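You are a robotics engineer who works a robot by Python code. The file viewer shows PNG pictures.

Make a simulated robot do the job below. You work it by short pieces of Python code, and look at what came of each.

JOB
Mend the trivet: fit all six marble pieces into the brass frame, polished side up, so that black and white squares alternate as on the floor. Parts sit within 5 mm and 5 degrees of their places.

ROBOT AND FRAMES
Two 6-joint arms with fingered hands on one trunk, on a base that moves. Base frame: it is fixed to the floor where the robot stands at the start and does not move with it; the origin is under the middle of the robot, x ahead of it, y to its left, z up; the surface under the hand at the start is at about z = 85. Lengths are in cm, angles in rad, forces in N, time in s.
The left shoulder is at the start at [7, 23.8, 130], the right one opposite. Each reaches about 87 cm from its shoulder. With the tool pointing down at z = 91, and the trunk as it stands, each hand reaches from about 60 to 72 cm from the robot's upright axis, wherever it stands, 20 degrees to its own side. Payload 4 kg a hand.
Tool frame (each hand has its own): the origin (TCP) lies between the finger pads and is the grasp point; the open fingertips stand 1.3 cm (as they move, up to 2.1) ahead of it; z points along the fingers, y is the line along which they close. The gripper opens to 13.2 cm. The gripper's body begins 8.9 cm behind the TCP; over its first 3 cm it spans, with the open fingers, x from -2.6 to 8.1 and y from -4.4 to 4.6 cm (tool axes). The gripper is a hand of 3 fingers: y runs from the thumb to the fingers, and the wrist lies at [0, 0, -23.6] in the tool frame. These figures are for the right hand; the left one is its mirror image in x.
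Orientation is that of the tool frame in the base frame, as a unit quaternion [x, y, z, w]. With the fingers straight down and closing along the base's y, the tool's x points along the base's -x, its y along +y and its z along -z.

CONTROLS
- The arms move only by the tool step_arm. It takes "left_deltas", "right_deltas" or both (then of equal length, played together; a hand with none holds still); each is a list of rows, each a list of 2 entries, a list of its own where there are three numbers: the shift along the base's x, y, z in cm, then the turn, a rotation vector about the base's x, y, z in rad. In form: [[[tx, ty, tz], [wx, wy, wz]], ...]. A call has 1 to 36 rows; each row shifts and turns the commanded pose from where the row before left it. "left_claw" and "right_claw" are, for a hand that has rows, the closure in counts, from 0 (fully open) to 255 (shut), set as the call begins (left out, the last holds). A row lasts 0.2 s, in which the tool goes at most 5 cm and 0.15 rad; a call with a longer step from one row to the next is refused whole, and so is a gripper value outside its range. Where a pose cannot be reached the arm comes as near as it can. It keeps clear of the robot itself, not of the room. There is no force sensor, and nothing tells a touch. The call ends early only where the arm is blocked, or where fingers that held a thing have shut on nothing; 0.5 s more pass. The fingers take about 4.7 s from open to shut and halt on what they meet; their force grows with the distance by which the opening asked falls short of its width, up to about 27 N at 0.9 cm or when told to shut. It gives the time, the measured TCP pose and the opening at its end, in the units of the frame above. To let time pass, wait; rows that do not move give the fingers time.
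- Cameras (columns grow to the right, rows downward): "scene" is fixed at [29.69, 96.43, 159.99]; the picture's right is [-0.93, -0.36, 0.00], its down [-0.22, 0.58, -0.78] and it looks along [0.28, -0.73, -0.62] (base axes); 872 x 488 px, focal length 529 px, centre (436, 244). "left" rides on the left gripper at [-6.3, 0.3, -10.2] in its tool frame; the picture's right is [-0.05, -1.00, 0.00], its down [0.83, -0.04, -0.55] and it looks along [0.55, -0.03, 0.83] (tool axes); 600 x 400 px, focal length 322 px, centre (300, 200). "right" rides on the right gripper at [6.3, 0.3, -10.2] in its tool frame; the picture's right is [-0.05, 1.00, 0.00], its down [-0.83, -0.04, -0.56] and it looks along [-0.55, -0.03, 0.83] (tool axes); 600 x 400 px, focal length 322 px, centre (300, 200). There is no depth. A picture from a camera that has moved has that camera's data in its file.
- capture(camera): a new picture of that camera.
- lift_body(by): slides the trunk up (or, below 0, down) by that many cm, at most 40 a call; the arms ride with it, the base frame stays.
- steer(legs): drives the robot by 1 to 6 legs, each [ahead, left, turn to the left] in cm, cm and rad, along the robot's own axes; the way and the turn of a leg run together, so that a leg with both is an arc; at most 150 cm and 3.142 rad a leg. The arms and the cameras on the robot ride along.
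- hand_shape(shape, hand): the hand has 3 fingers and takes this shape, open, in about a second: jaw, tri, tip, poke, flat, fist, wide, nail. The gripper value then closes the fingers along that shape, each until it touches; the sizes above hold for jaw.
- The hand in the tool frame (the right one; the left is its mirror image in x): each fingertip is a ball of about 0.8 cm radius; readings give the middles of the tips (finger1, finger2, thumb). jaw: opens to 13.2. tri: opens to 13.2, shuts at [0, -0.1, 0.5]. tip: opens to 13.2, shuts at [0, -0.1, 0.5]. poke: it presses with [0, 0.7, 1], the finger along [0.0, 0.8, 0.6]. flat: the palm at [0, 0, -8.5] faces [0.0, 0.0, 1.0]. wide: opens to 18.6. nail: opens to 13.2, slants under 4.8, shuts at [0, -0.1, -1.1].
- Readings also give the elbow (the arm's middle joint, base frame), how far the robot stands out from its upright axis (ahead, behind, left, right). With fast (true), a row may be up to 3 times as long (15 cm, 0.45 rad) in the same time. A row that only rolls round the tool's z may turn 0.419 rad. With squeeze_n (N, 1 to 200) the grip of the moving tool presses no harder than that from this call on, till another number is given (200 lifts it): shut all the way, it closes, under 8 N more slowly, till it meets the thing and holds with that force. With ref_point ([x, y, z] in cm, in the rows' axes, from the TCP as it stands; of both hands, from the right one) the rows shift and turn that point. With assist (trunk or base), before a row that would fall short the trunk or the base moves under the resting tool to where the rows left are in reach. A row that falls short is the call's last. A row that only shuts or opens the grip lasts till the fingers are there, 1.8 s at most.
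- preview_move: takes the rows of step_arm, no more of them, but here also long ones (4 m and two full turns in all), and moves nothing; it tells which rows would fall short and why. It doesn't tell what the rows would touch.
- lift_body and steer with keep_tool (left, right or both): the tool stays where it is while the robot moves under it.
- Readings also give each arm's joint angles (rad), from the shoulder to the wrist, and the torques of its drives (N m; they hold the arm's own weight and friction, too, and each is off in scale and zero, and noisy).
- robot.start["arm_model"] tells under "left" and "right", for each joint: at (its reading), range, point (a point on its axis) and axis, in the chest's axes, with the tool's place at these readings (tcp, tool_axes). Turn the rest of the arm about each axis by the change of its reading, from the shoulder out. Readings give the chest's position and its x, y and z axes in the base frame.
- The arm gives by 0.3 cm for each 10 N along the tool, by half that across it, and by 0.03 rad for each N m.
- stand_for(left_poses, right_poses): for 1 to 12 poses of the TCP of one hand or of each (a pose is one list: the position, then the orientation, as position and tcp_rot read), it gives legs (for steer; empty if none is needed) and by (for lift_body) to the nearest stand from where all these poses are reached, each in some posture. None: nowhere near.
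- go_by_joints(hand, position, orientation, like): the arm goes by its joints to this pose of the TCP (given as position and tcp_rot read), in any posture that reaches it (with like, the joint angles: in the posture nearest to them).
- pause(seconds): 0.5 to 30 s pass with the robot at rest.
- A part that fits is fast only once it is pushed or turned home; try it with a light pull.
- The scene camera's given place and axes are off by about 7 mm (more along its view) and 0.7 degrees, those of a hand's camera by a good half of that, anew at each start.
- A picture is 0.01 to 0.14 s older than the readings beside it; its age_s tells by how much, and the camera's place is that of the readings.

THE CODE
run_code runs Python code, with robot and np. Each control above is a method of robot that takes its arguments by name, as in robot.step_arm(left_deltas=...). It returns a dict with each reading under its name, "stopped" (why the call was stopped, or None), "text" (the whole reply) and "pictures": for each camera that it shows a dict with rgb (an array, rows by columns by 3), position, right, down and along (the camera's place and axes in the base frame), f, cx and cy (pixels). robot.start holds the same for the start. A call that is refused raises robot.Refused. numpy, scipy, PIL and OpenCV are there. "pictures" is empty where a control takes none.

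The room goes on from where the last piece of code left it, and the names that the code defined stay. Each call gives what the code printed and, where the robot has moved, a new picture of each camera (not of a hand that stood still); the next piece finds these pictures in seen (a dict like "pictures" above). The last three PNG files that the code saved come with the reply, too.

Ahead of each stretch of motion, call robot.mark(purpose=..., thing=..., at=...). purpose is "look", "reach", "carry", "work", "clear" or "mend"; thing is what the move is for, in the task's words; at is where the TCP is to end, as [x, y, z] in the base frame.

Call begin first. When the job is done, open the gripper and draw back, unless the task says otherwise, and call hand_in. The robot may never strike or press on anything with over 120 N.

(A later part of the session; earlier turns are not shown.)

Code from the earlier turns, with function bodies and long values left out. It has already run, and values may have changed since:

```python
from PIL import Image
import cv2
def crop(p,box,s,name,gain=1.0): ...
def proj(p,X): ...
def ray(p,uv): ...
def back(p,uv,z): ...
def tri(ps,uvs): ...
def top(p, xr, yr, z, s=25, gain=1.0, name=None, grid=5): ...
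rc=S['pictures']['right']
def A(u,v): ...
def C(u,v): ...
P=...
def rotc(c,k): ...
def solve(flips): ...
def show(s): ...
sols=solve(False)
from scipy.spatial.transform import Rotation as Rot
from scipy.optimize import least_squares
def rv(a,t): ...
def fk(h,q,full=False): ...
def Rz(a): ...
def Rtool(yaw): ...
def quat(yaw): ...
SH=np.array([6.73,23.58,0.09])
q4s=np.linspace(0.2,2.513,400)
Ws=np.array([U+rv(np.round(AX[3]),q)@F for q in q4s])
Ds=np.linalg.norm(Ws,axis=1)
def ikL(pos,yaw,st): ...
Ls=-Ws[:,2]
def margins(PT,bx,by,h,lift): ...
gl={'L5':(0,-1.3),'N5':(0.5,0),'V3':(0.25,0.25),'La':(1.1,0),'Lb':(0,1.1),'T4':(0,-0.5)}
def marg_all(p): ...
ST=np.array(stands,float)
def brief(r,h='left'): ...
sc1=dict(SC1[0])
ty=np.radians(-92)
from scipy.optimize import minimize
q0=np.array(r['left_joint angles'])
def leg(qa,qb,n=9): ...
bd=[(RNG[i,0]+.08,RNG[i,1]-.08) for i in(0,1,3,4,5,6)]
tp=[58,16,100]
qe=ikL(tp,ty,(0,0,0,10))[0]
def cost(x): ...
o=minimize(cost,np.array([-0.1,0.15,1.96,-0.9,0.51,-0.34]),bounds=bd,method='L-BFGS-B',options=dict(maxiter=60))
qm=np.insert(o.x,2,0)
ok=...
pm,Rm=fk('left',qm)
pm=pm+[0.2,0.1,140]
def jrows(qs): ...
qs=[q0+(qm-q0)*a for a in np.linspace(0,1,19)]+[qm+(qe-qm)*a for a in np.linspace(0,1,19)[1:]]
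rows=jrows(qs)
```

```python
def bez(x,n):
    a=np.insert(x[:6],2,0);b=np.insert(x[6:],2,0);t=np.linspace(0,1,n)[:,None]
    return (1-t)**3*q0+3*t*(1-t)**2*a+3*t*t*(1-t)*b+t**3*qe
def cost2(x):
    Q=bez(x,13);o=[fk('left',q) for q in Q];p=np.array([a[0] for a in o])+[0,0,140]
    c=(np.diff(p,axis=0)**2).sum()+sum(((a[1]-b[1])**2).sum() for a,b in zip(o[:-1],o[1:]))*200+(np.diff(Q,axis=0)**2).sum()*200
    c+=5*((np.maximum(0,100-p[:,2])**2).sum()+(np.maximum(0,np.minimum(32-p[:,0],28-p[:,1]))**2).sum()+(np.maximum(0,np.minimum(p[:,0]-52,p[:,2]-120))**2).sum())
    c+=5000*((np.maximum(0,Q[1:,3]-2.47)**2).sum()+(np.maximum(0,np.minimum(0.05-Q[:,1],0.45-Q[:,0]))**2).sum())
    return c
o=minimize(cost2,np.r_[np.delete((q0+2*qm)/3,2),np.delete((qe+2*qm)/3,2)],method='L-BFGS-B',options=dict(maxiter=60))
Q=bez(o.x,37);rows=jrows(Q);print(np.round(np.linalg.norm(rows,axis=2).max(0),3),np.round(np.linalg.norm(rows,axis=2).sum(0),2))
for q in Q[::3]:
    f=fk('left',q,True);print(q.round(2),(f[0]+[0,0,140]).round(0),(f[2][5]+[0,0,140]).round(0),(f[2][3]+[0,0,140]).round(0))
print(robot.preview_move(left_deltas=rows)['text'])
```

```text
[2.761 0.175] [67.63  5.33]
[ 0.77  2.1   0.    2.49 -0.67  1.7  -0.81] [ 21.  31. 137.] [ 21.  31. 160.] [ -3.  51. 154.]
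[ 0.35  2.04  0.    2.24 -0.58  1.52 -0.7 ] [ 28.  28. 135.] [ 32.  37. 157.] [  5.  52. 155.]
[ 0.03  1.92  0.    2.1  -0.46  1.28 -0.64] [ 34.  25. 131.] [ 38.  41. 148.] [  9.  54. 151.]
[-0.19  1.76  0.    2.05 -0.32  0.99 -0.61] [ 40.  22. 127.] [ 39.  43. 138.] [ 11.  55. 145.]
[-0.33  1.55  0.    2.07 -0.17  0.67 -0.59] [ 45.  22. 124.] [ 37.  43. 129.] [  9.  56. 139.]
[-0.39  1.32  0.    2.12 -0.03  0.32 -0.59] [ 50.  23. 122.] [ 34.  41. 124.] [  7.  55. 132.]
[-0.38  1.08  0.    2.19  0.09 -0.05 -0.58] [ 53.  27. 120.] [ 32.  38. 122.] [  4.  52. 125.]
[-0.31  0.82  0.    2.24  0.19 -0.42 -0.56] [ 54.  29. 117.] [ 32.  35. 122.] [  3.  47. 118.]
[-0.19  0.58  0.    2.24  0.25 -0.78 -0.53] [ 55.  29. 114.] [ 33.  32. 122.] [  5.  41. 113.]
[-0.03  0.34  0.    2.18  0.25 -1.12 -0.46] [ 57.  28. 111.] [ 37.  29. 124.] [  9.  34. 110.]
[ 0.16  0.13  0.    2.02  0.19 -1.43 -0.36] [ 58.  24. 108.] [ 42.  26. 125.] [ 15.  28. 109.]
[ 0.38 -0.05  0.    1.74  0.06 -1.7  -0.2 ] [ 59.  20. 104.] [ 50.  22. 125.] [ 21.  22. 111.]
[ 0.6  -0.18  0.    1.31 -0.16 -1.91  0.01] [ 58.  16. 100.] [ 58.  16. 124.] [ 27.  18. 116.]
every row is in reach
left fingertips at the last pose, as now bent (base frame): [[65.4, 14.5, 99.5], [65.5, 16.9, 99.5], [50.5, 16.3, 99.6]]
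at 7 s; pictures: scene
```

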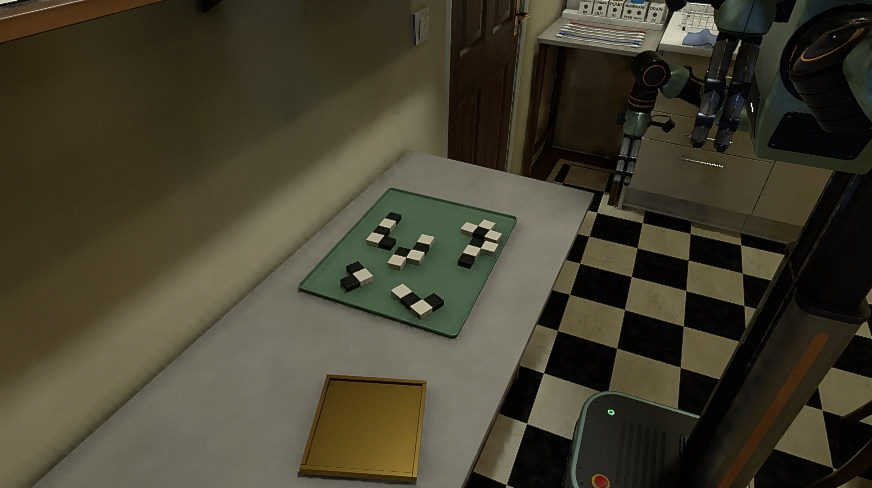

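```python
Qf=bez(o.x,400);cs=np.r_[0,np.cumsum(np.linalg.norm(jrows(Qf),axis=2)[:,1])]
Q=np.array([np.interp(np.linspace(0,cs[-1],37),cs,Qf[:,i]) for i in range(7)]).T
rows=jrows(Q);print(np.round(np.linalg.norm(rows,axis=2).max(0),3))
t=robot.preview_move(left_deltas=rows)['text'];print(t)
if t.startswith('every'):
    robot.mark(purpose='reach',thing='long L marble piece',at=tp)
    r=robot.step_arm(left_deltas=rows);brief(r)
```

```text
[2.573 0.148]
every row is in reach
left fingertips at the last pose, as now bent (base frame): [[65.4, 14.6, 99.5], [65.5, 17.0, 99.5], [50.5, 16.3, 99.6]]
t 15.5 stop None pos [57.9, 16.02, 100.05] yaw,ry,rx [-91.95   0.16   0.33] gap 13.17 q [0.597, -0.182, 0.0, 1.321, -0.164, -1.922, 0.012] 
   tq [15.24, -1.68, 0.06, 5.5, -0.05, 0.19, -0.1] tips [[-1.23, 7.39, 0.51], [1.19, 7.45, 0.59], [-0.04, -7.49, 0.44]] base [-0.15, -0.18, -0.003] chest [0.27, 0.01, 140.15]
at 16 s; pictures: scene, left
```

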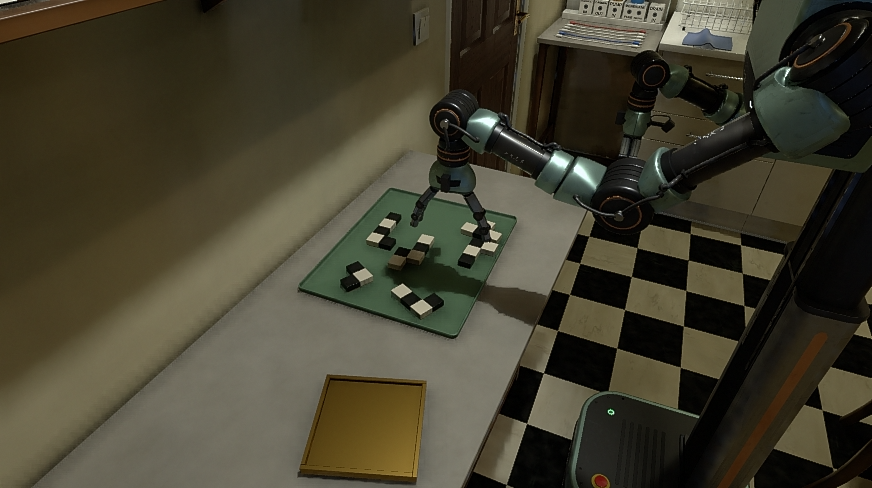

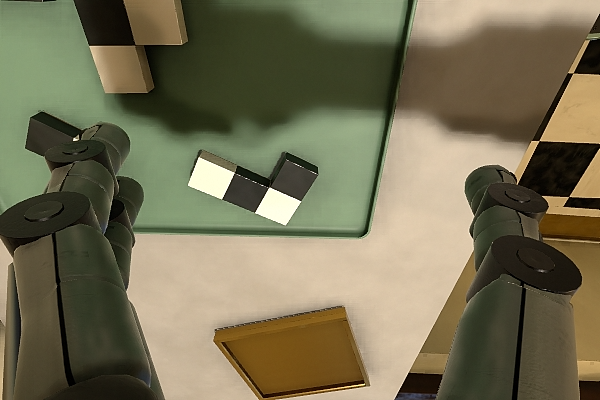

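```python
def grab(cam,n=3):
    rs=[robot.capture(camera=cam) for _ in range(n)]
    p=dict(rs[-1]['pictures'][cam]);p['rgb']=np.round(np.mean([x['pictures'][cam]['rgb'] for x in rs],0)).astype(np.uint8);p['cam']=cam
    p['r']=rs[-1]
    return p
v1=grab('left');print(v1['r']['text']);print({k:v for k,v in v1.items() if k not in('rgb','r')})
v1['rd']=r
s2=grab('scene');s2['rd']=r
Rt=Rot.from_quat(r['left_tcp_rot']).as_matrix()
print(Rt.T@(v1['position']-r['left_position']),Rt.T@v1['right'],Rt.T@v1['down'],Rt.T@v1['along'])
crop(v1,(195,290,395,400),6,'a.png',1.2)
crop(v1,(170,130,340,240),7,'b.png',1.2)
crop(v1,(0,0,220,290),4,'c.png',1.8)
```

```text
taken
{'position': array([ 58.09,   9.71, 110.32]), 'right': array([-0.9998, -0.0189,  0.0016]), 'down': array([-0.0147,  0.8289,  0.5593]), 'along': array([-0.0118,  0.5592, -0.829 ]), 'f': 321.9, 'cx': 300.0, 'cy': 200.0, 'age_s': 0.025, 'cam': 'left'}
[ -6.24222069   0.37394674 -10.30630607] [-0.05281719 -0.99858355  0.00102369] [ 0.83104688 -0.04444991 -0.55452059] [ 0.55381936 -0.02834176  0.83220535]
at 16 s; pictures: a.png, b.png, c.png
```

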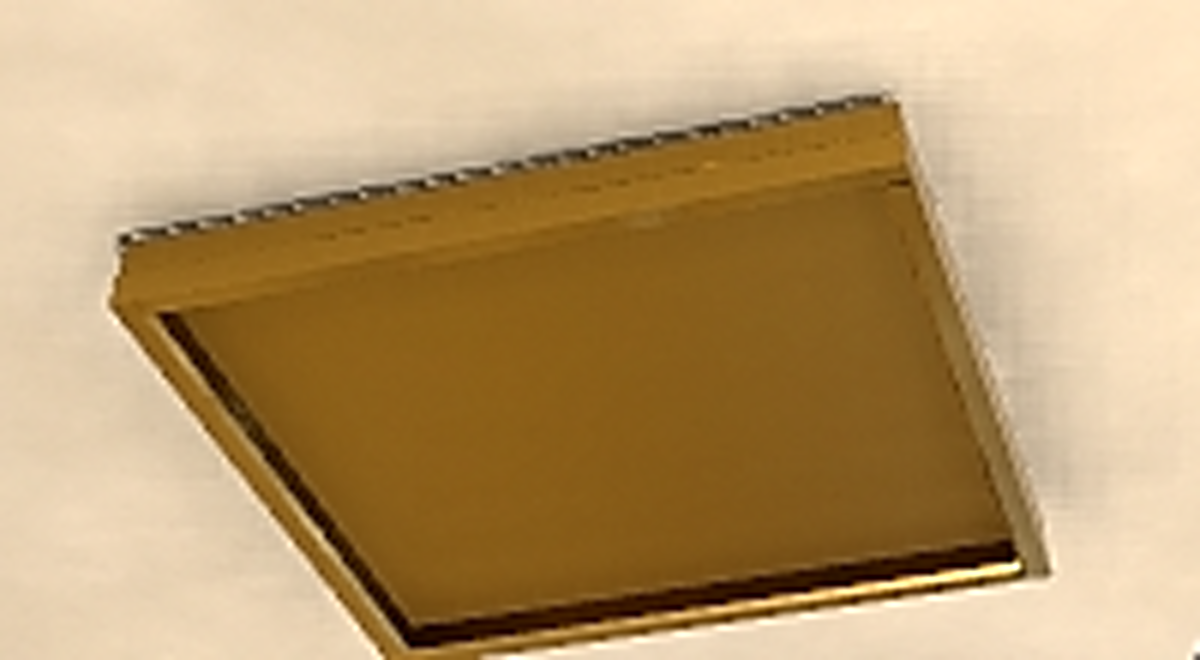

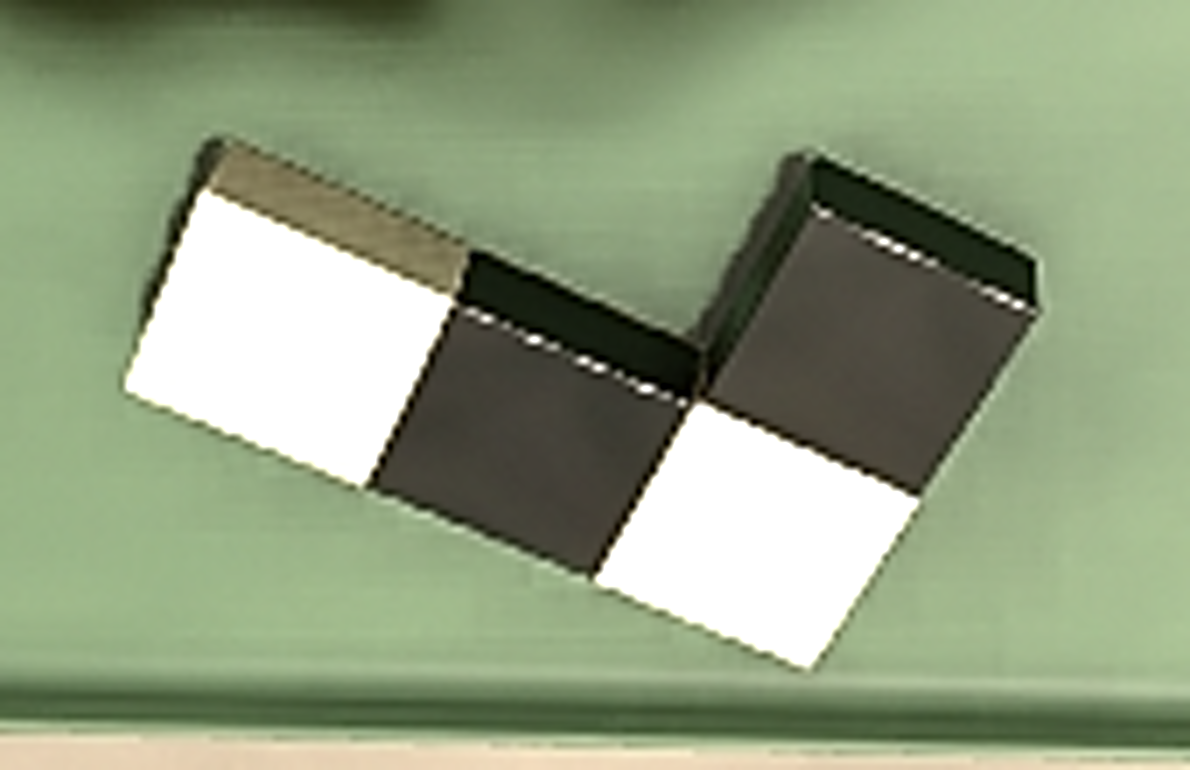

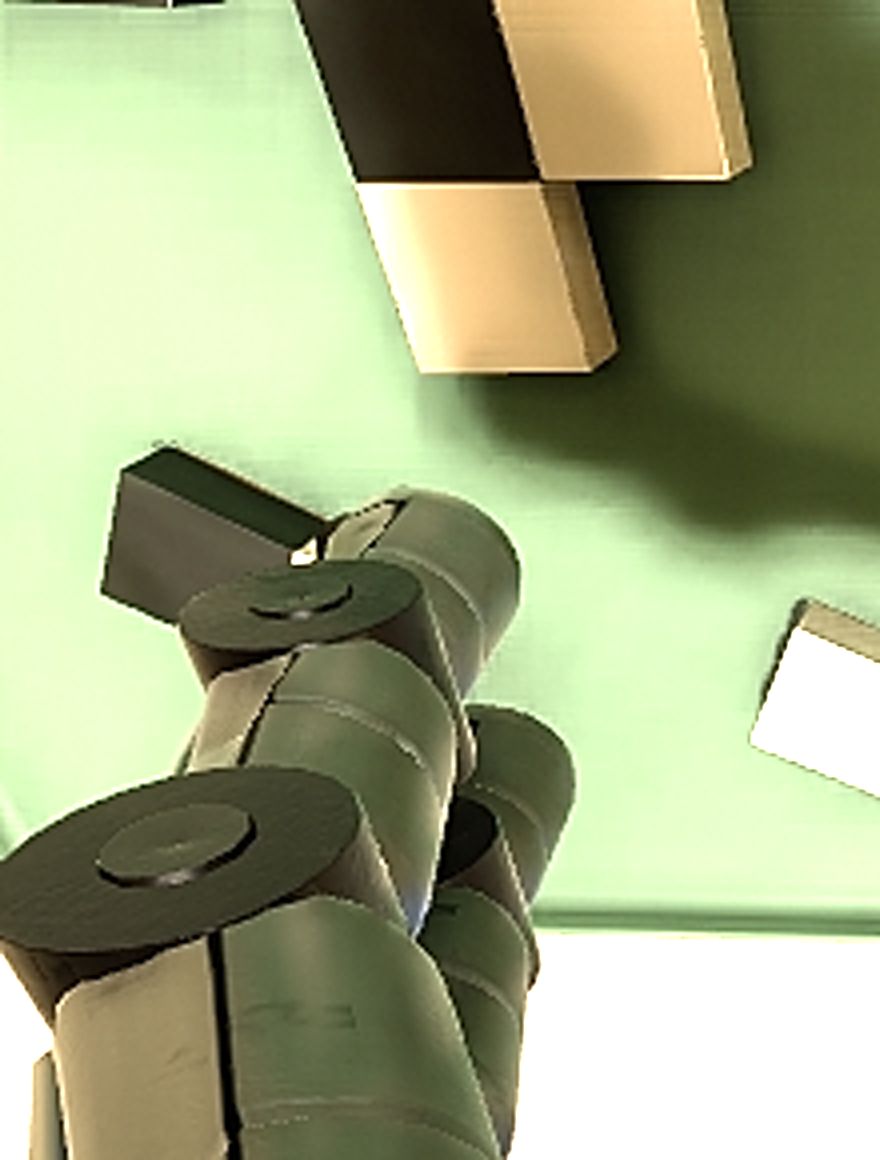

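```python
rc=dict(rc);rc['cam']='right';sc1['cam']='scene'
V={'sc':sc1,'rc':rc,'v1':v1}
X={'left':np.zeros(6),'right':np.zeros(6),'scene':np.zeros(6),'c':np.array([3.35]),'g':np.array([0.05]),'th':np.array([1.4]),'zt':np.array([84.5]),
 'L5':np.array([79,9.5,-.02]),'N5':np.array([67.5,12,0.]),'V3':np.array([75.5,23,-.55]),'La':np.array([60,27,-.47]),'Lb':np.array([56,2,-.03]),'T4':np.array([56.5,-3,-.12]),
 'F':np.array([58,54.3,.3]),'fi':np.array([8.5]),'fo':np.array([9.2]),'zr':np.array([84.]),'zf':np.array([83.3])}
def camc(vn,X):
    p=V[vn];d=X[p['cam']];R=np.c_[p['right'],p['down'],p['along']]
    pos=p['position']+R@d[:3];R=R@Rot.from_rotvec(d[3:]).as_matrix()
    if 'e_'+vn in X:
        e=X['e_'+vn];pos=pos+e[:3];R=Rot.from_rotvec(e[3:]).as_matrix()@R
    return dict(position=pos,right=R[:,0],down=R[:,1],along=R[:,2],f=p['f'],cx=p['cx'],cy=p['cy'],rgb=p['rgb'])
# piece point: (i,j,si,sj,level) level 0 top, 1 bottom; frame point: (sx,sy,outer,level,0)
def wpts(ob,L,X):
    L=np.asarray(L,float);ps=X[ob]
    if ob[0]=='F':
        h=np.where(L[:,2]>0,X['fo'][0],X['fi'][0]);xy=L[:,:2]*h[:,None];z=np.where(L[:,3]>0,X['zf'][0],X['zr'][0])
    else:
        xy=L[:,:2]*X['c'][0]+L[:,2:4]*(X['c'][0]/2-X['g'][0]);z=-L[:,4]*X['th'][0]
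        if len(ps)==6:
            return np.c_[xy,z]@(Rot.from_rotvec([ps[4],ps[5],0]).as_matrix()@Rz(ps[2])).T+[ps[0],ps[1],ps[3]]
        z=z+(X['zf'][0]+X['th'][0] if '@' in ob else X['zt'][0])
    return np.c_[xy,z]@Rz(ps[2]).T+[ps[0],ps[1],0]
OB=[]
def addp(vn,box,s,ob,lst): OB.append(dict(v=vn,ob=ob,L=[l[0] for l in lst],uv=np.array([l[1] for l in lst])/s+box,n=None,sig=0.5))
b=(290,175)
addp('sc',b,5,'N5',[((0,-2,1,-1,0),(663,294)),((0,-2,-1,-1,0),(721,305)),((1,1,1,1,0),(487,437)),((1,1,-1,1,0),(552,449))])
addp('sc',b,5,'L5',[((0,0,1,1,0),(380,319)),((0,-3,1,-1,0),(502,184))])
addp('sc',b,5,'La',[((2,0,1,-1,0),(562,541)),((2,0,1,1,0),(504,579)),((0,0,-1,1,0),(654,697))])
addp('sc',b,5,'T4',[((1,0,1,-1,0),(884,235)),((1,0,1,1,0),(853,267)),((-1,0,-1,-1,0),(1059,297))])
addp('sc',b,5,'Lb',[((-1,0,-1,-1,0),(1041,341)),((-1,0,-1,1,0),(1018,377)),((0,1,1,1,0),(865,387))])
addp('sc',b,5,'V3',[((0,0,1,-1,0),(373,465)),((0,0,-1,-1,0),(416,503)),((0,0,-1,1,0),(354,533)),((0,0,1,1,0),(314,492))])
b=(180,0)
addp('rc',b,3.5,'N5',[((0,-2,1,-1,0),(469,312)),((0,-2,-1,-1,0),(465,236)),((1,1,1,1,0),(762,366)),((1,1,-1,1,0),(767,294))])
addp('rc',b,3.5,'L5',[((0,0,1,1,0),(622,544)),((0,-3,1,-1,0),(358,548))])
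addp('rc',b,3.5,'La',[((2,0,1,-1,0),(901,212)),((2,0,1,1,0),(963,247))])
addp('rc',b,3.5,'T4',[((1,0,1,-1,0),(242,117)),((1,0,1,1,0),(322,121))])
addp('rc',b,3.5,'V3',[((0,0,1,-1,0),(829,437)),((0,0,-1,-1,0),(873,378)),((0,0,-1,1,0),(927,415)),((0,0,1,1,0),(880,471))])
addp('v1',(170,130),7,'La',[((2,0,1,-1,0),(203,188)),((2,0,1,1,0),(124,388)),((0,0,-1,1,0),(808,671)),((0,-1,-1,-1,0),(1038,314)),((0,-1,1,-1,0),(812,206)),((2,0,1,-1,1),(230,138)),((0,-1,-1,-1,1),(1034,260))])
addp('v1',(0,0),4,'N5',[((1,1,1,1,0),(421,372)),((1,1,-1,1,0),(590,370)),((0,0,-1,1,0),(730,179)),((1,1,-1,1,1),(617,349)),((0,0,-1,1,1),(751,165))])
addp('v1',(0,0),4,'V3',[((1,0,1,-1,0),(120,470)),((1,0,1,1,0),(102,592))])
addp('sc',(280,360),6,'F',[((1,-1,1,0),(283,86)),((-1,-1,1,0),(881,127)),((-1,1,1,0),(823,704)),((1,1,1,0),(119,652)),((1,-1,0,0),(300,108)),((-1,-1,0,0),(857,145)),((-1,1,0,0),(795,677)),((1,1,0,0),(155,627)),((1,-1,0,1),(301,122)),((-1,-1,0,1),(853,157))])
addp('v1',(195,290),6,'F',[((1,-1,1,0),(110,298)),((-1,1,1,0),(1052,576)),((1,-1,0,0),(158,314)),((1,1,0,0),(410,648)),((-1,1,0,0),(1020,560)),((1,1,0,1),(418,627)),((-1,1,0,1),(1012,541))])
SIG={'left':[.25,.25,.35,.005,.005,.005],'right':[.25,.25,.35,.005,.005,.005],'scene':[.45,.45,.8,.008,.008,.008]}
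ESIG=np.array([.06,.06,.06,.002,.002,.002])
EXTRA=[]
def resid(X,obs,keys,split=False):
    cams={v:camc(v,X) for v in {o['v'] for o in obs}};out=[]
    for o in obs:
        d=proj(cams[o['v']],wpts(o['ob'],o['L'],X))-o['uv']
        d=d.ravel() if o['n'] is None else (d*o['n']).sum(1)
        if split: out.append(d);continue
        d=np.sign(d)*np.sqrt(np.log1p((d/.7)**2))*.7 if o['n'] is not None else d
        out.append(d/o['sig'])
    if split: return out
    for k in keys:
        if k in SIG: out.append(X[k]/SIG[k])
        if k.startswith('e_'): out.append(X[k]/ESIG)
    for f in EXTRA: out.append(f(X))
    return np.concatenate(out)
def fit(obs,keys,pr=True):
    ix=np.cumsum([0]+[len(X[k]) for k in keys])
    def un(x): return {**X,**{k:x[ix[i]:ix[i+1]] for i,k in enumerate(keys)}}
    o=least_squares(lambda x:resid(un(x),obs,keys),np.concatenate([X[k] for k in keys]),x_scale='jac',max_nfev=15)
    X.update(un(o.x));sd=np.sqrt(np.diag(np.linalg.pinv(o.jac.T@o.jac)))
    if pr:
        for i,k in enumerate(keys): print(k,X[k].round(3),'+-',sd[ix[i]:ix[i+1]].round(3))
        print([(o['v'],o['ob'],len(d),round(float(np.median(abs(d))),2)) for o,d in zip(obs,resid(X,obs,keys,True))])
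np.set_printoptions(suppress=True,linewidth=160)
fit(OB,list(X))
def tipsw(rd,h='left'): return np.array(rd[h+'_position'])+np.array(rd[h+'_fingertips'])@Rot.from_quat(rd[h+'_tcp_rot']).as_matrix().T
def drawtips(cam,rd,box,s,name,gain=1.5,h='left'):
    crop(cam,box,s,name,gain);im=np.array(Image.open(name))
    for t in tipsw(rd,h):
        d=t-cam['position'];D=np.linalg.norm(d);d/=D;a=np.cross(d,[1,0,0]);a/=np.linalg.norm(a);b=np.cross(d,a)
        for th in np.linspace(0,6.283,40):
            uv=(proj(cam,t+.8*(a*np.cos(th)+b*np.sin(th)))-box[:2])*s;cv2.circle(im,tuple(int(x) for x in uv),1,(255,0,0),-1)
    Image.fromarray(im).save(name)
drawtips(camc('v1',X),r,(40,100,540,280),3,'a.png')
c=camc('sc',X);c['rgb']=s2['rgb'];drawtips(c,r,(395,180,505,255),10,'b.png',2)
```

```text
left [ 0.187 -0.011 -0.292 -0.006 -0.003  0.   ] +- [0.199 0.212 0.231 0.003 0.003 0.003]
right [ 0.067  0.006  0.47  -0.002  0.001 -0.001] +- [0.211 0.208 0.246 0.004 0.004 0.003]
scene [-0.172 -0.163 -0.633  0.018  0.002 -0.013] +- [0.333 0.344 0.703 0.003 0.003 0.003]
c [3.209] +- [0.027]
g [0.055] +- [0.014]
th [1.361] +- [0.056]
zt [86.672] +- [0.343]
L5 [78.85   9.36  -0.031] +- [0.275 0.232 0.009]
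N5 [67.413 11.735  0.018] +- [0.217 0.212 0.004]
V3 [75.137 22.289 -0.542] +- [0.248 0.234 0.009]
La [59.682 26.73  -0.475] +- [0.201 0.238 0.005]
Lb [56.279  2.04  -0.006] +- [0.226 0.266 0.024]
T4 [56.553 -2.6   -0.152] +- [0.213 0.251 0.018]
F [57.517 53.834  0.307] +- [0.223 0.362 0.004]
fi [8.003] +- [0.06]
fo [8.733] +- [0.066]
zr [86.373] +- [0.347]
zf [85.816] +- [0.356]
[('sc', 'N5', 8, 0.2), ('sc', 'L5', 4, 0.35), ('sc', 'La', 6, 0.36), ('sc', 'T4', 6, 0.24), ('sc', 'Lb', 6, 0.29), ('sc', 'V3', 8, 0.25), ('rc', 'N5', 8, 0.13), ('rc', 'L5', 4, 0.2), ('rc', 'La', 4, 0.26), ('rc', 'T4', 4, 0.46), ('rc', 'V3', 8, 0.45), ('v1', 'La', 14, 0.11), ('v1', 'N5', 10, 0.22), ('v1', 'V3', 4, 0.31), ('sc', 'F', 20, 0.17), ('v1', 'F', 14, 0.32)]
at 16 s; pictures: a.png, b.png
```

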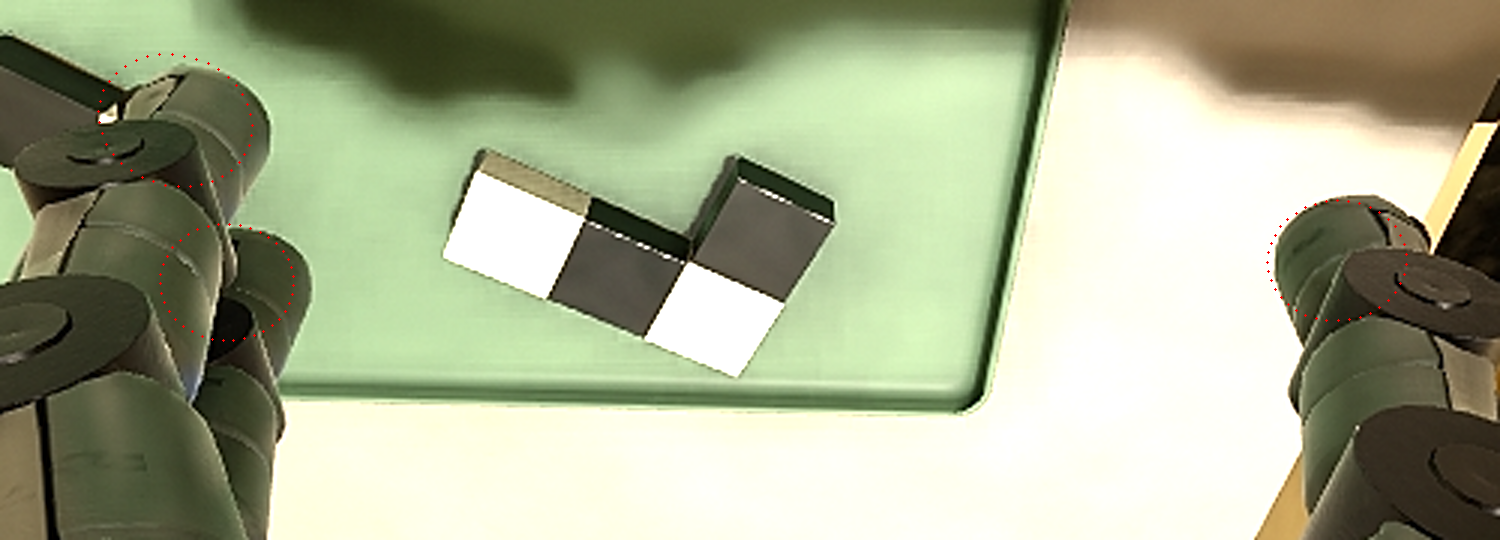

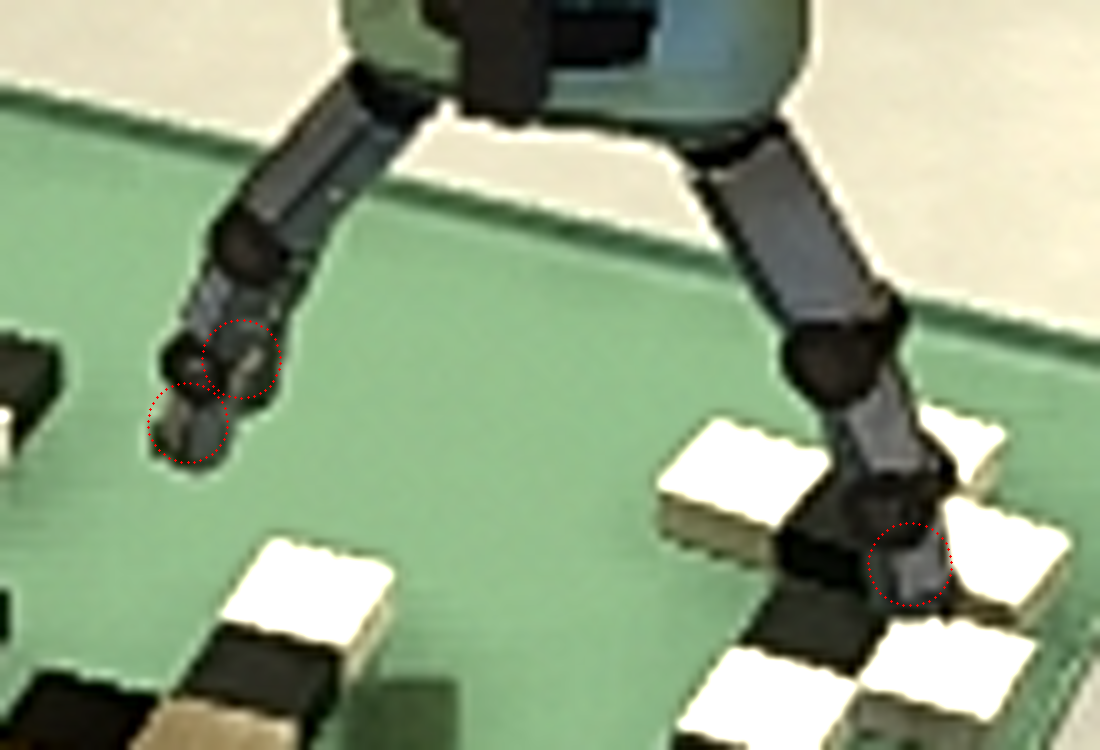

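```python
cur=np.array(r['left_position'])
import re
for z in(87,95):
  for x in(36,42,48,54,60):
    for sgn in(-1,1):
        rows=[[[x-cur[0],24-cur[1],z-cur[2]],[0,0,0]]]+[[[0,sgn*(1 if sgn<0 else 1.5),0],[0,0,0]]]*33
        t=robot.preview_move(left_deltas=rows)['text']
        mm=re.search(r'row (\d+)',t)
        if mm:
            k=int(mm.group(1));y=24+sgn*(1 if sgn<0 else 1.5)*(k-1)
            print(z,x,'first short at y',y,margins(np.array([[x,y,z]]),0,0,0,10).round(1),t[t.find('('):][:90])
        else: print(z,x,sgn,t[:30])
```

```text
87 36 first short at y 19 [[22.4  4.6 27.7  8.4]] (row 6: the arm would meet the robot's body; short by 0.6 cm and 0.0 rad; no clear posture
87 36 first short at y 73.5 [[-0.7 74.5 10.7 24.9]] (row 34: the arm is stretched; short by 0.9 cm and 0.0 rad; the last pose is in reach with
87 42 first short at y 18 [[17.9  6.  34.5  8.4]] (row 7: the arm would meet the robot's body; short by 0.6 cm and 0.0 rad; no clear posture
87 42 first short at y 69.0 [[-0.4 70.  15.2 24.8]] (row 31: the arm is stretched; short by 0.5 cm and 0.0 rad; the last pose is in reach with
87 48 first short at y 17 [[13.   7.9 42.5  9.5]] (row 8: the arm would meet the robot's body; short by 0.5 cm and 0.0 rad; no clear posture
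87 48 first short at y 64.5 [[-0.9 65.5 19.7 24.5]] (row 28: the arm is stretched; short by 1.5 cm and 0.0 rad; no clear posture reaches the l
87 54 first short at y 14 [[ 7.6  8.5 54.3 12.2]] (row 11: the arm would meet the robot's body; short by 0.7 cm and 0.0 rad; no clear postur
87 54 first short at y 57.0 [[-0.7 58.  27.2 24.4]] (row 23: the arm is stretched; short by 1.3 cm and 0.0 rad; no clear posture reaches the l
87 60 first short at y 2 [[-0.5  3.  82.2 24.4]] (row 23: the arm is stretched; short by 1.0 cm and 0.0 rad; no clear posture reaches the l
87 60 first short at y 45.0 [[-0.3 46.  39.2 24.4]] (row 15: the arm is stretched; short by 0.8 cm and 0.0 rad; no clear posture reaches the l
95 36 first short at y 24 [[27.9  7.1 16.6 -0.2]] (row 1: joint 5 at its end (1 is at the shoulder); short by 14.3 cm and 0.0 rad; no clear 
95 36 first short at y 24.0 [[27.9  7.1 16.6 -0.2]] (row 1: joint 5 at its end (1 is at the shoulder); short by 14.3 cm and 0.0 rad; another p
95 42 first short at y 19 [[22.6  4.5 27.4  0.9]] (row 6: the arm would meet the robot's body; short by 0.7 cm and 0.0 rad; no clear posture
95 42 first short at y 73.5 [[-0.5 74.5 10.7 20.6]] (row 34: the arm is stretched; short by 0.6 cm and 0.0 rad; the last pose is in reach with
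95 48 first short at y 18 [[17.3  6.3 35.2  2.2]] (row 7: the arm would meet the robot's body; short by 0.6 cm and 0.0 rad; no clear posture
95 48 first short at y 69.0 [[-0.8 70.  15.2 20.4]] (row 31: the arm is stretched; short by 1.1 cm and 0.0 rad; no clear posture reaches the l
95 54 first short at y 15 [[11.5  6.8 46.8  4.9]] (row 10: the arm would meet the robot's body; short by 0.7 cm and 0.0 rad; no clear postur
95 54 first short at y 63.0 [[-0.9 64.  21.2 20.3]] (row 27: the arm is stretched; short by 1.6 cm and 0.0 rad; no clear posture reaches the l
95 60 first short at y 8 [[ 4.6  4.8 65.8 10.2]] (row 17: the arm would meet the robot's body; short by 1.3 cm and 0.0 rad; no clear postur
95 60 first short at y 54.0 [[-0.7 55.  30.2 20.3]] (row 21: the arm is stretched; short by 1.4 cm and 0.0 rad; no clear posture reaches the l
at 16 s; pictures: scene
```

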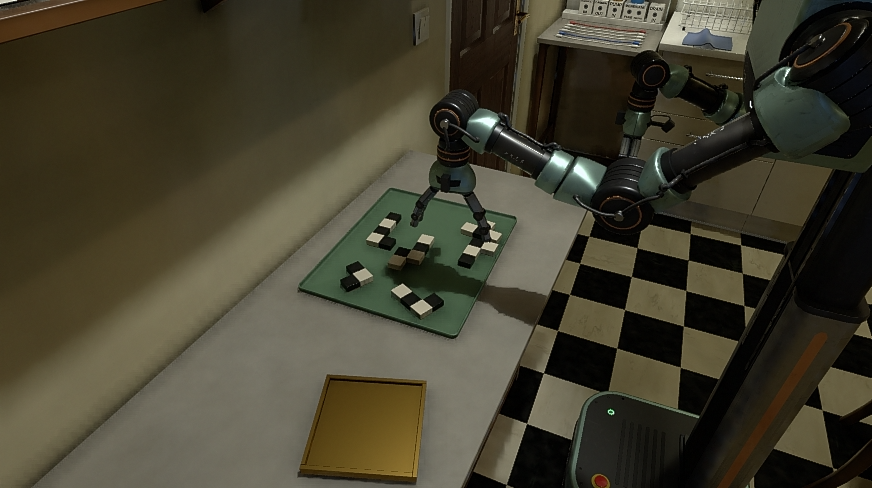

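```python
def marg_all(p):
    h=np.radians(ST[:,2]);d0=np.array(p)+[0,0,23.64]-np.c_[ST[:,0]+.3,ST[:,1]+.2,130+ST[:,3]]
    w=np.c_[d0[:,0]*np.cos(h)+d0[:,1]*np.sin(h),-d0[:,0]*np.sin(h)+d0[:,1]*np.cos(h),d0[:,2]]-SH
    d=np.linalg.norm(w,axis=1)
    q4=np.interp(-d,-Ds,q4s);L=np.interp(q4,q4s,Ls);vx=np.interp(q4,q4s,Ws[:,0])
    q2=np.arcsin(np.clip(w[:,1]/L,-1,1))
    q1=np.arctan2(w[:,2],w[:,0])-np.arctan2(-L*np.cos(q2),vx)
    q6=np.arccos(-(np.sin(q1)*np.sin(q4)-np.cos(q1)*np.cos(q2)*np.cos(q4)))
    return np.stack([Ds.max()-d-0.7,w[:,1]+0.195*L,0.97*L-w[:,1],(2.007-q6)*30],1).min(1)
ST=np.array([(bx,by,h,l) for bx in range(-6,24,1) for by in range(-20,18,1) for h in np.arange(-45,10,2.5) for l in(6,8,10,12,14,16,18)],float)
hh=np.radians(ST[:,2]);okk=np.ones(len(ST),bool)
for sy in(-20,20):
    cx=ST[:,0]+23.5*np.cos(hh)-sy*np.sin(hh);cy=ST[:,1]+23.5*np.sin(hh)+sy*np.cos(hh);okk&=cx<48.8+.08*cy-3
ST=ST[okk]
pick={n:X[n][:2]+(Rz(X[n][2])@np.r_[gl[n],0])[:2]*3.2 for n in P};FC=X['F'][:2];FY=X['F'][2]
MM={}
for si in range(4):
  s=sols[si];M={};MM[si]=M;print(si)
  for n in P:
    k,a,b=s[n][:3];g=rotc(gl[n],k)
    pl=FC+(Rz(FY)@np.array([g[0]+a-2,g[1]+b-2,0])*3.2)[:2]
    M[n]=np.min([marg_all([*p,z]) for p in(pick[n],pl) for z in(86.8,91.5)],0)
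  for grp in [['L5','N5','V3','La'],['Lb','T4'],['N5','V3','La'],['L5','Lb'],['L5','N5'],['L5','N5','V3','La','Lb']]:
    mm=np.min([M[n] for n in grp],0);o=np.argsort(-mm)[:3]
    print('  ',grp,[(round(float(mm[i]),1),ST[i].tolist()) for i in o],'| lift10',[(round(float(mm[i]),1),ST[i].tolist()) for i in np.argsort(-mm+99*(ST[:,3]!=10))[:1]])
```

```text
0
   ['L5', 'N5', 'V3', 'La'] [(0.7, [21.0, -4.0, -5.0, 16.0]), (0.6, [20.0, -2.0, -10.0, 18.0]), (0.5, [20.0, -3.0, -10.0, 18.0])] | lift10 [(0.3, [17.0, -6.0, -2.5, 10.0])]
   ['Lb', 'T4'] [(2.4, [2.0, 10.0, -32.5, 18.0]), (2.3, [1.0, 11.0, -35.0, 18.0]), (2.3, [3.0, 9.0, -32.5, 18.0])] | lift10 [(2.2, [-4.0, 9.0, -27.5, 10.0])]
   ['N5', 'V3', 'La'] [(3.0, [21.0, -4.0, -5.0, 18.0]), (2.9, [21.0, -5.0, -5.0, 18.0]), (2.9, [21.0, -6.0, -5.0, 18.0])] | lift10 [(2.8, [19.0, -10.0, 2.5, 10.0])]
   ['L5', 'Lb'] [(0.6, [17.0, -1.0, -20.0, 18.0]), (0.6, [15.0, 4.0, -45.0, 18.0]), (0.5, [14.0, 4.0, -45.0, 18.0])] | lift10 [(-0.2, [13.0, -5.0, -12.5, 10.0])]
   ['L5', 'N5'] [(2.0, [16.0, -5.0, -5.0, 6.0]), (1.9, [20.0, -3.0, -7.5, 14.0]), (1.9, [20.0, -4.0, -7.5, 14.0])] | lift10 [(1.9, [17.0, -3.0, -7.5, 10.0])]
   ['L5', 'N5', 'V3', 'La', 'Lb'] [(-0.4, [16.0, -1.0, -17.5, 18.0]), (-0.5, [18.0, -3.0, -15.0, 18.0]), (-0.5, [16.0, -2.0, -17.5, 18.0])] | lift10 [(-1.4, [14.0, -7.0, -7.5, 10.0])]
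1
   ['L5', 'N5', 'V3', 'La'] [(1.7, [21.0, -6.0, -5.0, 16.0]), (1.5, [21.0, -5.0, -5.0, 16.0]), (1.3, [19.0, -8.0, -2.5, 12.0])] | lift10 [(1.0, [17.0, -8.0, -2.5, 10.0])]
   ['Lb', 'T4'] [(2.4, [14.0, -1.0, -45.0, 18.0]), (2.3, [14.0, 0.0, -45.0, 18.0]), (2.2, [13.0, 0.0, -45.0, 18.0])] | lift10 [(1.6, [-5.0, 7.0, -25.0, 10.0])]
   ['N5', 'V3', 'La'] [(3.0, [19.0, 1.0, -10.0, 18.0]), (3.0, [15.0, 17.0, -25.0, 18.0]), (2.9, [20.0, -1.0, -7.5, 18.0])] | lift10 [(2.4, [16.0, -5.0, -2.5, 10.0])]
   ['L5', 'Lb'] [(1.7, [18.0, -4.0, -17.5, 18.0]), (1.5, [17.0, -6.0, -15.0, 16.0]), (1.5, [18.0, -7.0, -12.5, 16.0])] | lift10 [(1.3, [14.0, -9.0, -10.0, 10.0])]
   ['L5', 'N5'] [(2.1, [14.0, 3.0, -45.0, 18.0]), (2.0, [15.0, 3.0, -45.0, 18.0]), (2.0, [20.0, -6.0, -5.0, 14.0])] | lift10 [(1.8, [18.0, -8.0, -2.5, 10.0])]
   ['L5', 'N5', 'V3', 'La', 'Lb'] [(0.4, [17.0, -4.0, -15.0, 18.0]), (0.3, [19.0, -6.0, -12.5, 18.0]), (0.3, [18.0, -4.0, -15.0, 18.0])] | lift10 [(-0.1, [14.0, -8.0, -7.5, 10.0])]
2
   ['L5', 'N5', 'V3', 'La'] [(0.7, [21.0, -4.0, -5.0, 16.0]), (0.6, [20.0, -2.0, -10.0, 18.0]), (0.5, [21.0, -2.0, -7.5, 18.0])] | lift10 [(0.1, [17.0, -6.0, -2.5, 10.0])]
   ['Lb', 'T4'] [(3.1, [2.0, 9.0, -32.5, 18.0]), (2.9, [-5.0, 8.0, -27.5, 8.0]), (2.9, [-1.0, 8.0, -30.0, 14.0])] | lift10 [(2.9, [-3.0, 7.0, -27.5, 10.0])]
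   ['N5', 'V3', 'La'] [(2.8, [18.0, 3.0, -12.5, 18.0]), (2.8, [17.0, 2.0, -10.0, 16.0]), (2.8, [18.0, 4.0, -12.5, 18.0])] | lift10 [(2.1, [14.0, 0.0, -7.5, 10.0])]
   ['L5', 'Lb'] [(1.6, [14.0, -1.0, -45.0, 18.0]), (1.4, [13.0, -1.0, -45.0, 18.0]), (1.3, [14.0, -2.0, -45.0, 18.0])] | lift10 [(0.9, [17.0, -13.0, -2.5, 10.0])]
   ['L5', 'N5'] [(1.2, [18.0, -10.0, 0.0, 10.0]), (1.2, [20.0, -8.0, -2.5, 14.0]), (1.2, [20.0, -7.0, -2.5, 14.0])] | lift10 [(1.2, [18.0, -10.0, 0.0, 10.0])]
   ['L5', 'N5', 'V3', 'La', 'Lb'] [(-0.3, [14.0, 3.0, -45.0, 18.0]), (-0.4, [15.0, 3.0, -45.0, 18.0]), (-0.5, [16.0, -1.0, -17.5, 18.0])] | lift10 [(-1.6, [12.0, -4.0, -10.0, 10.0])]
3
   ['L5', 'N5', 'V3', 'La'] [(0.6, [20.0, -1.0, -7.5, 16.0]), (0.5, [19.0, -4.0, -5.0, 14.0]), (0.5, [20.0, -2.0, -7.5, 16.0])] | lift10 [(0.1, [18.0, -6.0, -2.5, 10.0])]
   ['Lb', 'T4'] [(1.8, [15.0, 2.0, -45.0, 18.0]), (1.7, [2.0, 14.0, -35.0, 18.0]), (1.6, [2.0, 13.0, -35.0, 18.0])] | lift10 [(1.0, [-4.0, 13.0, -30.0, 10.0])]
   ['N5', 'V3', 'La'] [(1.9, [18.0, 2.0, -10.0, 18.0]), (1.9, [18.0, 3.0, -10.0, 18.0]), (1.8, [19.0, 1.0, -10.0, 18.0])] | lift10 [(1.3, [14.0, -1.0, -5.0, 10.0])]
   ['L5', 'Lb'] [(2.4, [17.0, -12.0, -7.5, 10.0]), (2.4, [18.0, -10.0, -10.0, 14.0]), (2.4, [19.0, -12.0, -7.5, 12.0])] | lift10 [(2.4, [17.0, -12.0, -7.5, 10.0])]
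   ['L5', 'N5'] [(2.6, [18.0, -15.0, 2.5, 6.0]), (2.6, [18.0, -15.0, 0.0, 8.0]), (2.6, [21.0, -12.0, -5.0, 16.0])] | lift10 [(2.5, [19.0, -14.0, 0.0, 10.0])]
   ['L5', 'N5', 'V3', 'La', 'Lb'] [(-0.5, [16.0, -1.0, -17.5, 18.0]), (-0.5, [17.0, -1.0, -17.5, 18.0]), (-0.6, [15.0, 0.0, -20.0, 18.0])] | lift10 [(-1.4, [15.0, -7.0, -7.5, 10.0])]
at 16 s; pictures: none, as the robot has not moved
```

```python
for si in (0,1,3):
  s=sols[si];M={};MM[si]=M;print(si)
  for n in P:
    k,a,b=s[n][:3];g=rotc(gl[n],k)
    pl=FC+(Rz(FY)@np.array([g[0]+a-2,g[1]+b-2,0])*3.2)[:2]
    M[n]=np.array([marg_all([*p,z]) for p in(pick[n],pl) for z in(86.9,89.5)])
  for grp in [['L5','N5','V3','La'],['Lb','T4']]:
    mm=np.min([M[n].min(0) for n in grp],0)
    for l in(10,14,16):
        i=np.argsort(-mm+99*(ST[:,3]!=l)+99*(ST[:,2]<-36))[0]
        print('  ',round(float(mm[i]),1),ST[i].tolist(),{n:M[n][:,i].round(1).tolist() for n in grp})
```

```text
0
   0.8 [18.0, -6.0, -2.5, 10.0] {'L5': [1.3, 0.8, 1.0, 2.2], 'N5': [4.0, 3.6, 8.7, 6.9], 'V3': [4.3, 5.6, 3.6, 1.3], 'La': [9.5, 7.3, 3.3, 1.1]}
   1.1 [20.0, -4.0, -5.0, 14.0] {'L5': [1.7, 1.1, 1.7, 3.1], 'N5': [4.1, 3.6, 9.1, 6.5], 'V3': [4.8, 6.3, 4.2, 1.6], 'La': [12.9, 10.6, 4.2, 1.7]}
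   1.4 [21.0, -2.0, -7.5, 16.0] {'L5': [1.7, 1.4, 2.6, 4.1], 'N5': [4.0, 3.5, 8.7, 6.0], 'V3': [5.3, 6.9, 4.2, 1.4], 'La': [14.6, 12.4, 4.5, 1.8]}
   2.6 [-2.0, 7.0, -27.5, 10.0] {'Lb': [8.9, 8.4, 4.3, 3.1], 'T4': [3.1, 2.6, 2.7, 2.7]}
   2.6 [-1.0, 10.0, -30.0, 14.0] {'Lb': [7.1, 8.6, 4.4, 4.3], 'T4': [2.6, 2.7, 2.9, 3.7]}
   3.1 [1.0, 10.0, -32.5, 16.0] {'Lb': [8.0, 9.6, 4.7, 3.5], 'T4': [3.6, 3.7, 3.1, 3.3]}
1
   1.9 [18.0, -8.0, -2.5, 10.0] {'L5': [1.9, 2.6, 3.7, 4.3], 'N5': [6.0, 5.5, 1.9, 3.1], 'V3': [4.1, 5.3, 4.4, 2.1], 'La': [10.1, 7.9, 5.9, 7.2]}
   2.1 [20.0, -6.0, -5.0, 14.0] {'L5': [2.1, 2.9, 4.0, 4.0], 'N5': [6.0, 5.5, 2.6, 4.0], 'V3': [4.6, 6.1, 5.1, 2.5], 'La': [13.4, 11.3, 6.5, 8.0]}
   1.8 [20.0, -2.0, -10.0, 16.0] {'L5': [1.8, 3.3, 5.2, 2.3], 'N5': [6.2, 5.6, 4.4, 5.9], 'V3': [5.3, 6.8, 4.6, 1.9], 'La': [15.2, 13.0, 8.0, 7.4]}
   2.0 [-5.0, 8.0, -27.5, 10.0] {'Lb': [6.3, 7.6, 2.4, 3.6], 'T4': [2.1, 3.3, 4.4, 2.0]}
   2.6 [-1.0, 7.0, -27.5, 14.0] {'Lb': [7.4, 8.9, 2.7, 4.1], 'T4': [3.2, 2.6, 5.3, 2.6]}
   2.7 [0.0, 8.0, -30.0, 16.0] {'Lb': [7.3, 8.9, 2.9, 4.4], 'T4': [3.1, 3.7, 5.5, 2.7]}
3
   0.5 [17.0, -5.0, -5.0, 10.0] {'L5': [1.4, 2.5, 7.9, 8.1], 'N5': [5.3, 4.8, 2.8, 0.5], 'V3': [4.4, 5.6, 0.8, 2.0], 'La': [9.8, 7.6, 4.0, 1.7]}
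   1.1 [20.0, -4.0, -5.0, 14.0] {'L5': [1.7, 1.1, 8.0, 8.9], 'N5': [4.1, 3.6, 4.6, 2.0], 'V3': [4.8, 6.3, 1.1, 2.5], 'La': [12.9, 10.6, 5.6, 2.9]}
   1.4 [21.0, -2.0, -7.5, 16.0] {'L5': [1.7, 1.4, 8.7, 8.1], 'N5': [4.0, 3.5, 4.7, 1.9], 'V3': [5.3, 6.9, 2.0, 3.5], 'La': [14.6, 12.4, 5.4, 2.5]}
   1.7 [-3.0, 12.0, -30.0, 10.0] {'Lb': [7.1, 8.4, 4.9, 2.5], 'T4': [2.3, 2.2, 1.7, 2.9]}
   2.1 [0.0, 13.0, -32.5, 14.0] {'Lb': [7.4, 8.5, 5.0, 2.4], 'T4': [2.5, 2.1, 2.5, 3.9]}
   2.3 [1.0, 14.0, -35.0, 16.0] {'Lb': [7.2, 8.8, 5.4, 2.5], 'T4': [2.3, 3.2, 2.6, 4.1]}
at 16 s; pictures: none, as the robot has not moved
```

```python
SOL=sols[1]
def steer_to(x,y,h,rd):
    x0,y0,h0=rd['robot x, y, heading'];dh=h-h0
    d=Rz(-(h0+dh/2))@np.array([x-x0,y-y0,0])/np.sinc(dh/2/np.pi)
    return robot.steer(legs=[[float(d[0]),float(d[1]),float(dh)]])
robot.mark(purpose='reach',thing='long L marble piece',at=[76.6,5.5,100])
r=steer_to(18,-8,np.radians(-2.5),r);brief(r)
V['v2']=grab('left');V['v2']['rd']=r
s3=grab('scene');s3['rd']=r
```

```text
t 17.6 stop None pos [77.19, 6.06, 100.14] yaw,ry,rx [-94.3    0.23   0.25] gap 13.17 q [0.597, -0.18, 0.0, 1.321, -0.162, -1.923, 0.012] 
   tq [14.78, -2.55, -0.04, 5.8, -0.19, 0.02, -0.13] tips [[-1.23, 7.39, 0.51], [1.19, 7.45, 0.59], [-0.04, -7.49, 0.44]] base [18.59, -7.42, -0.037] chest [18.98, -7.97, 140.12]
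at 18 s; pictures: scene, right, left
```

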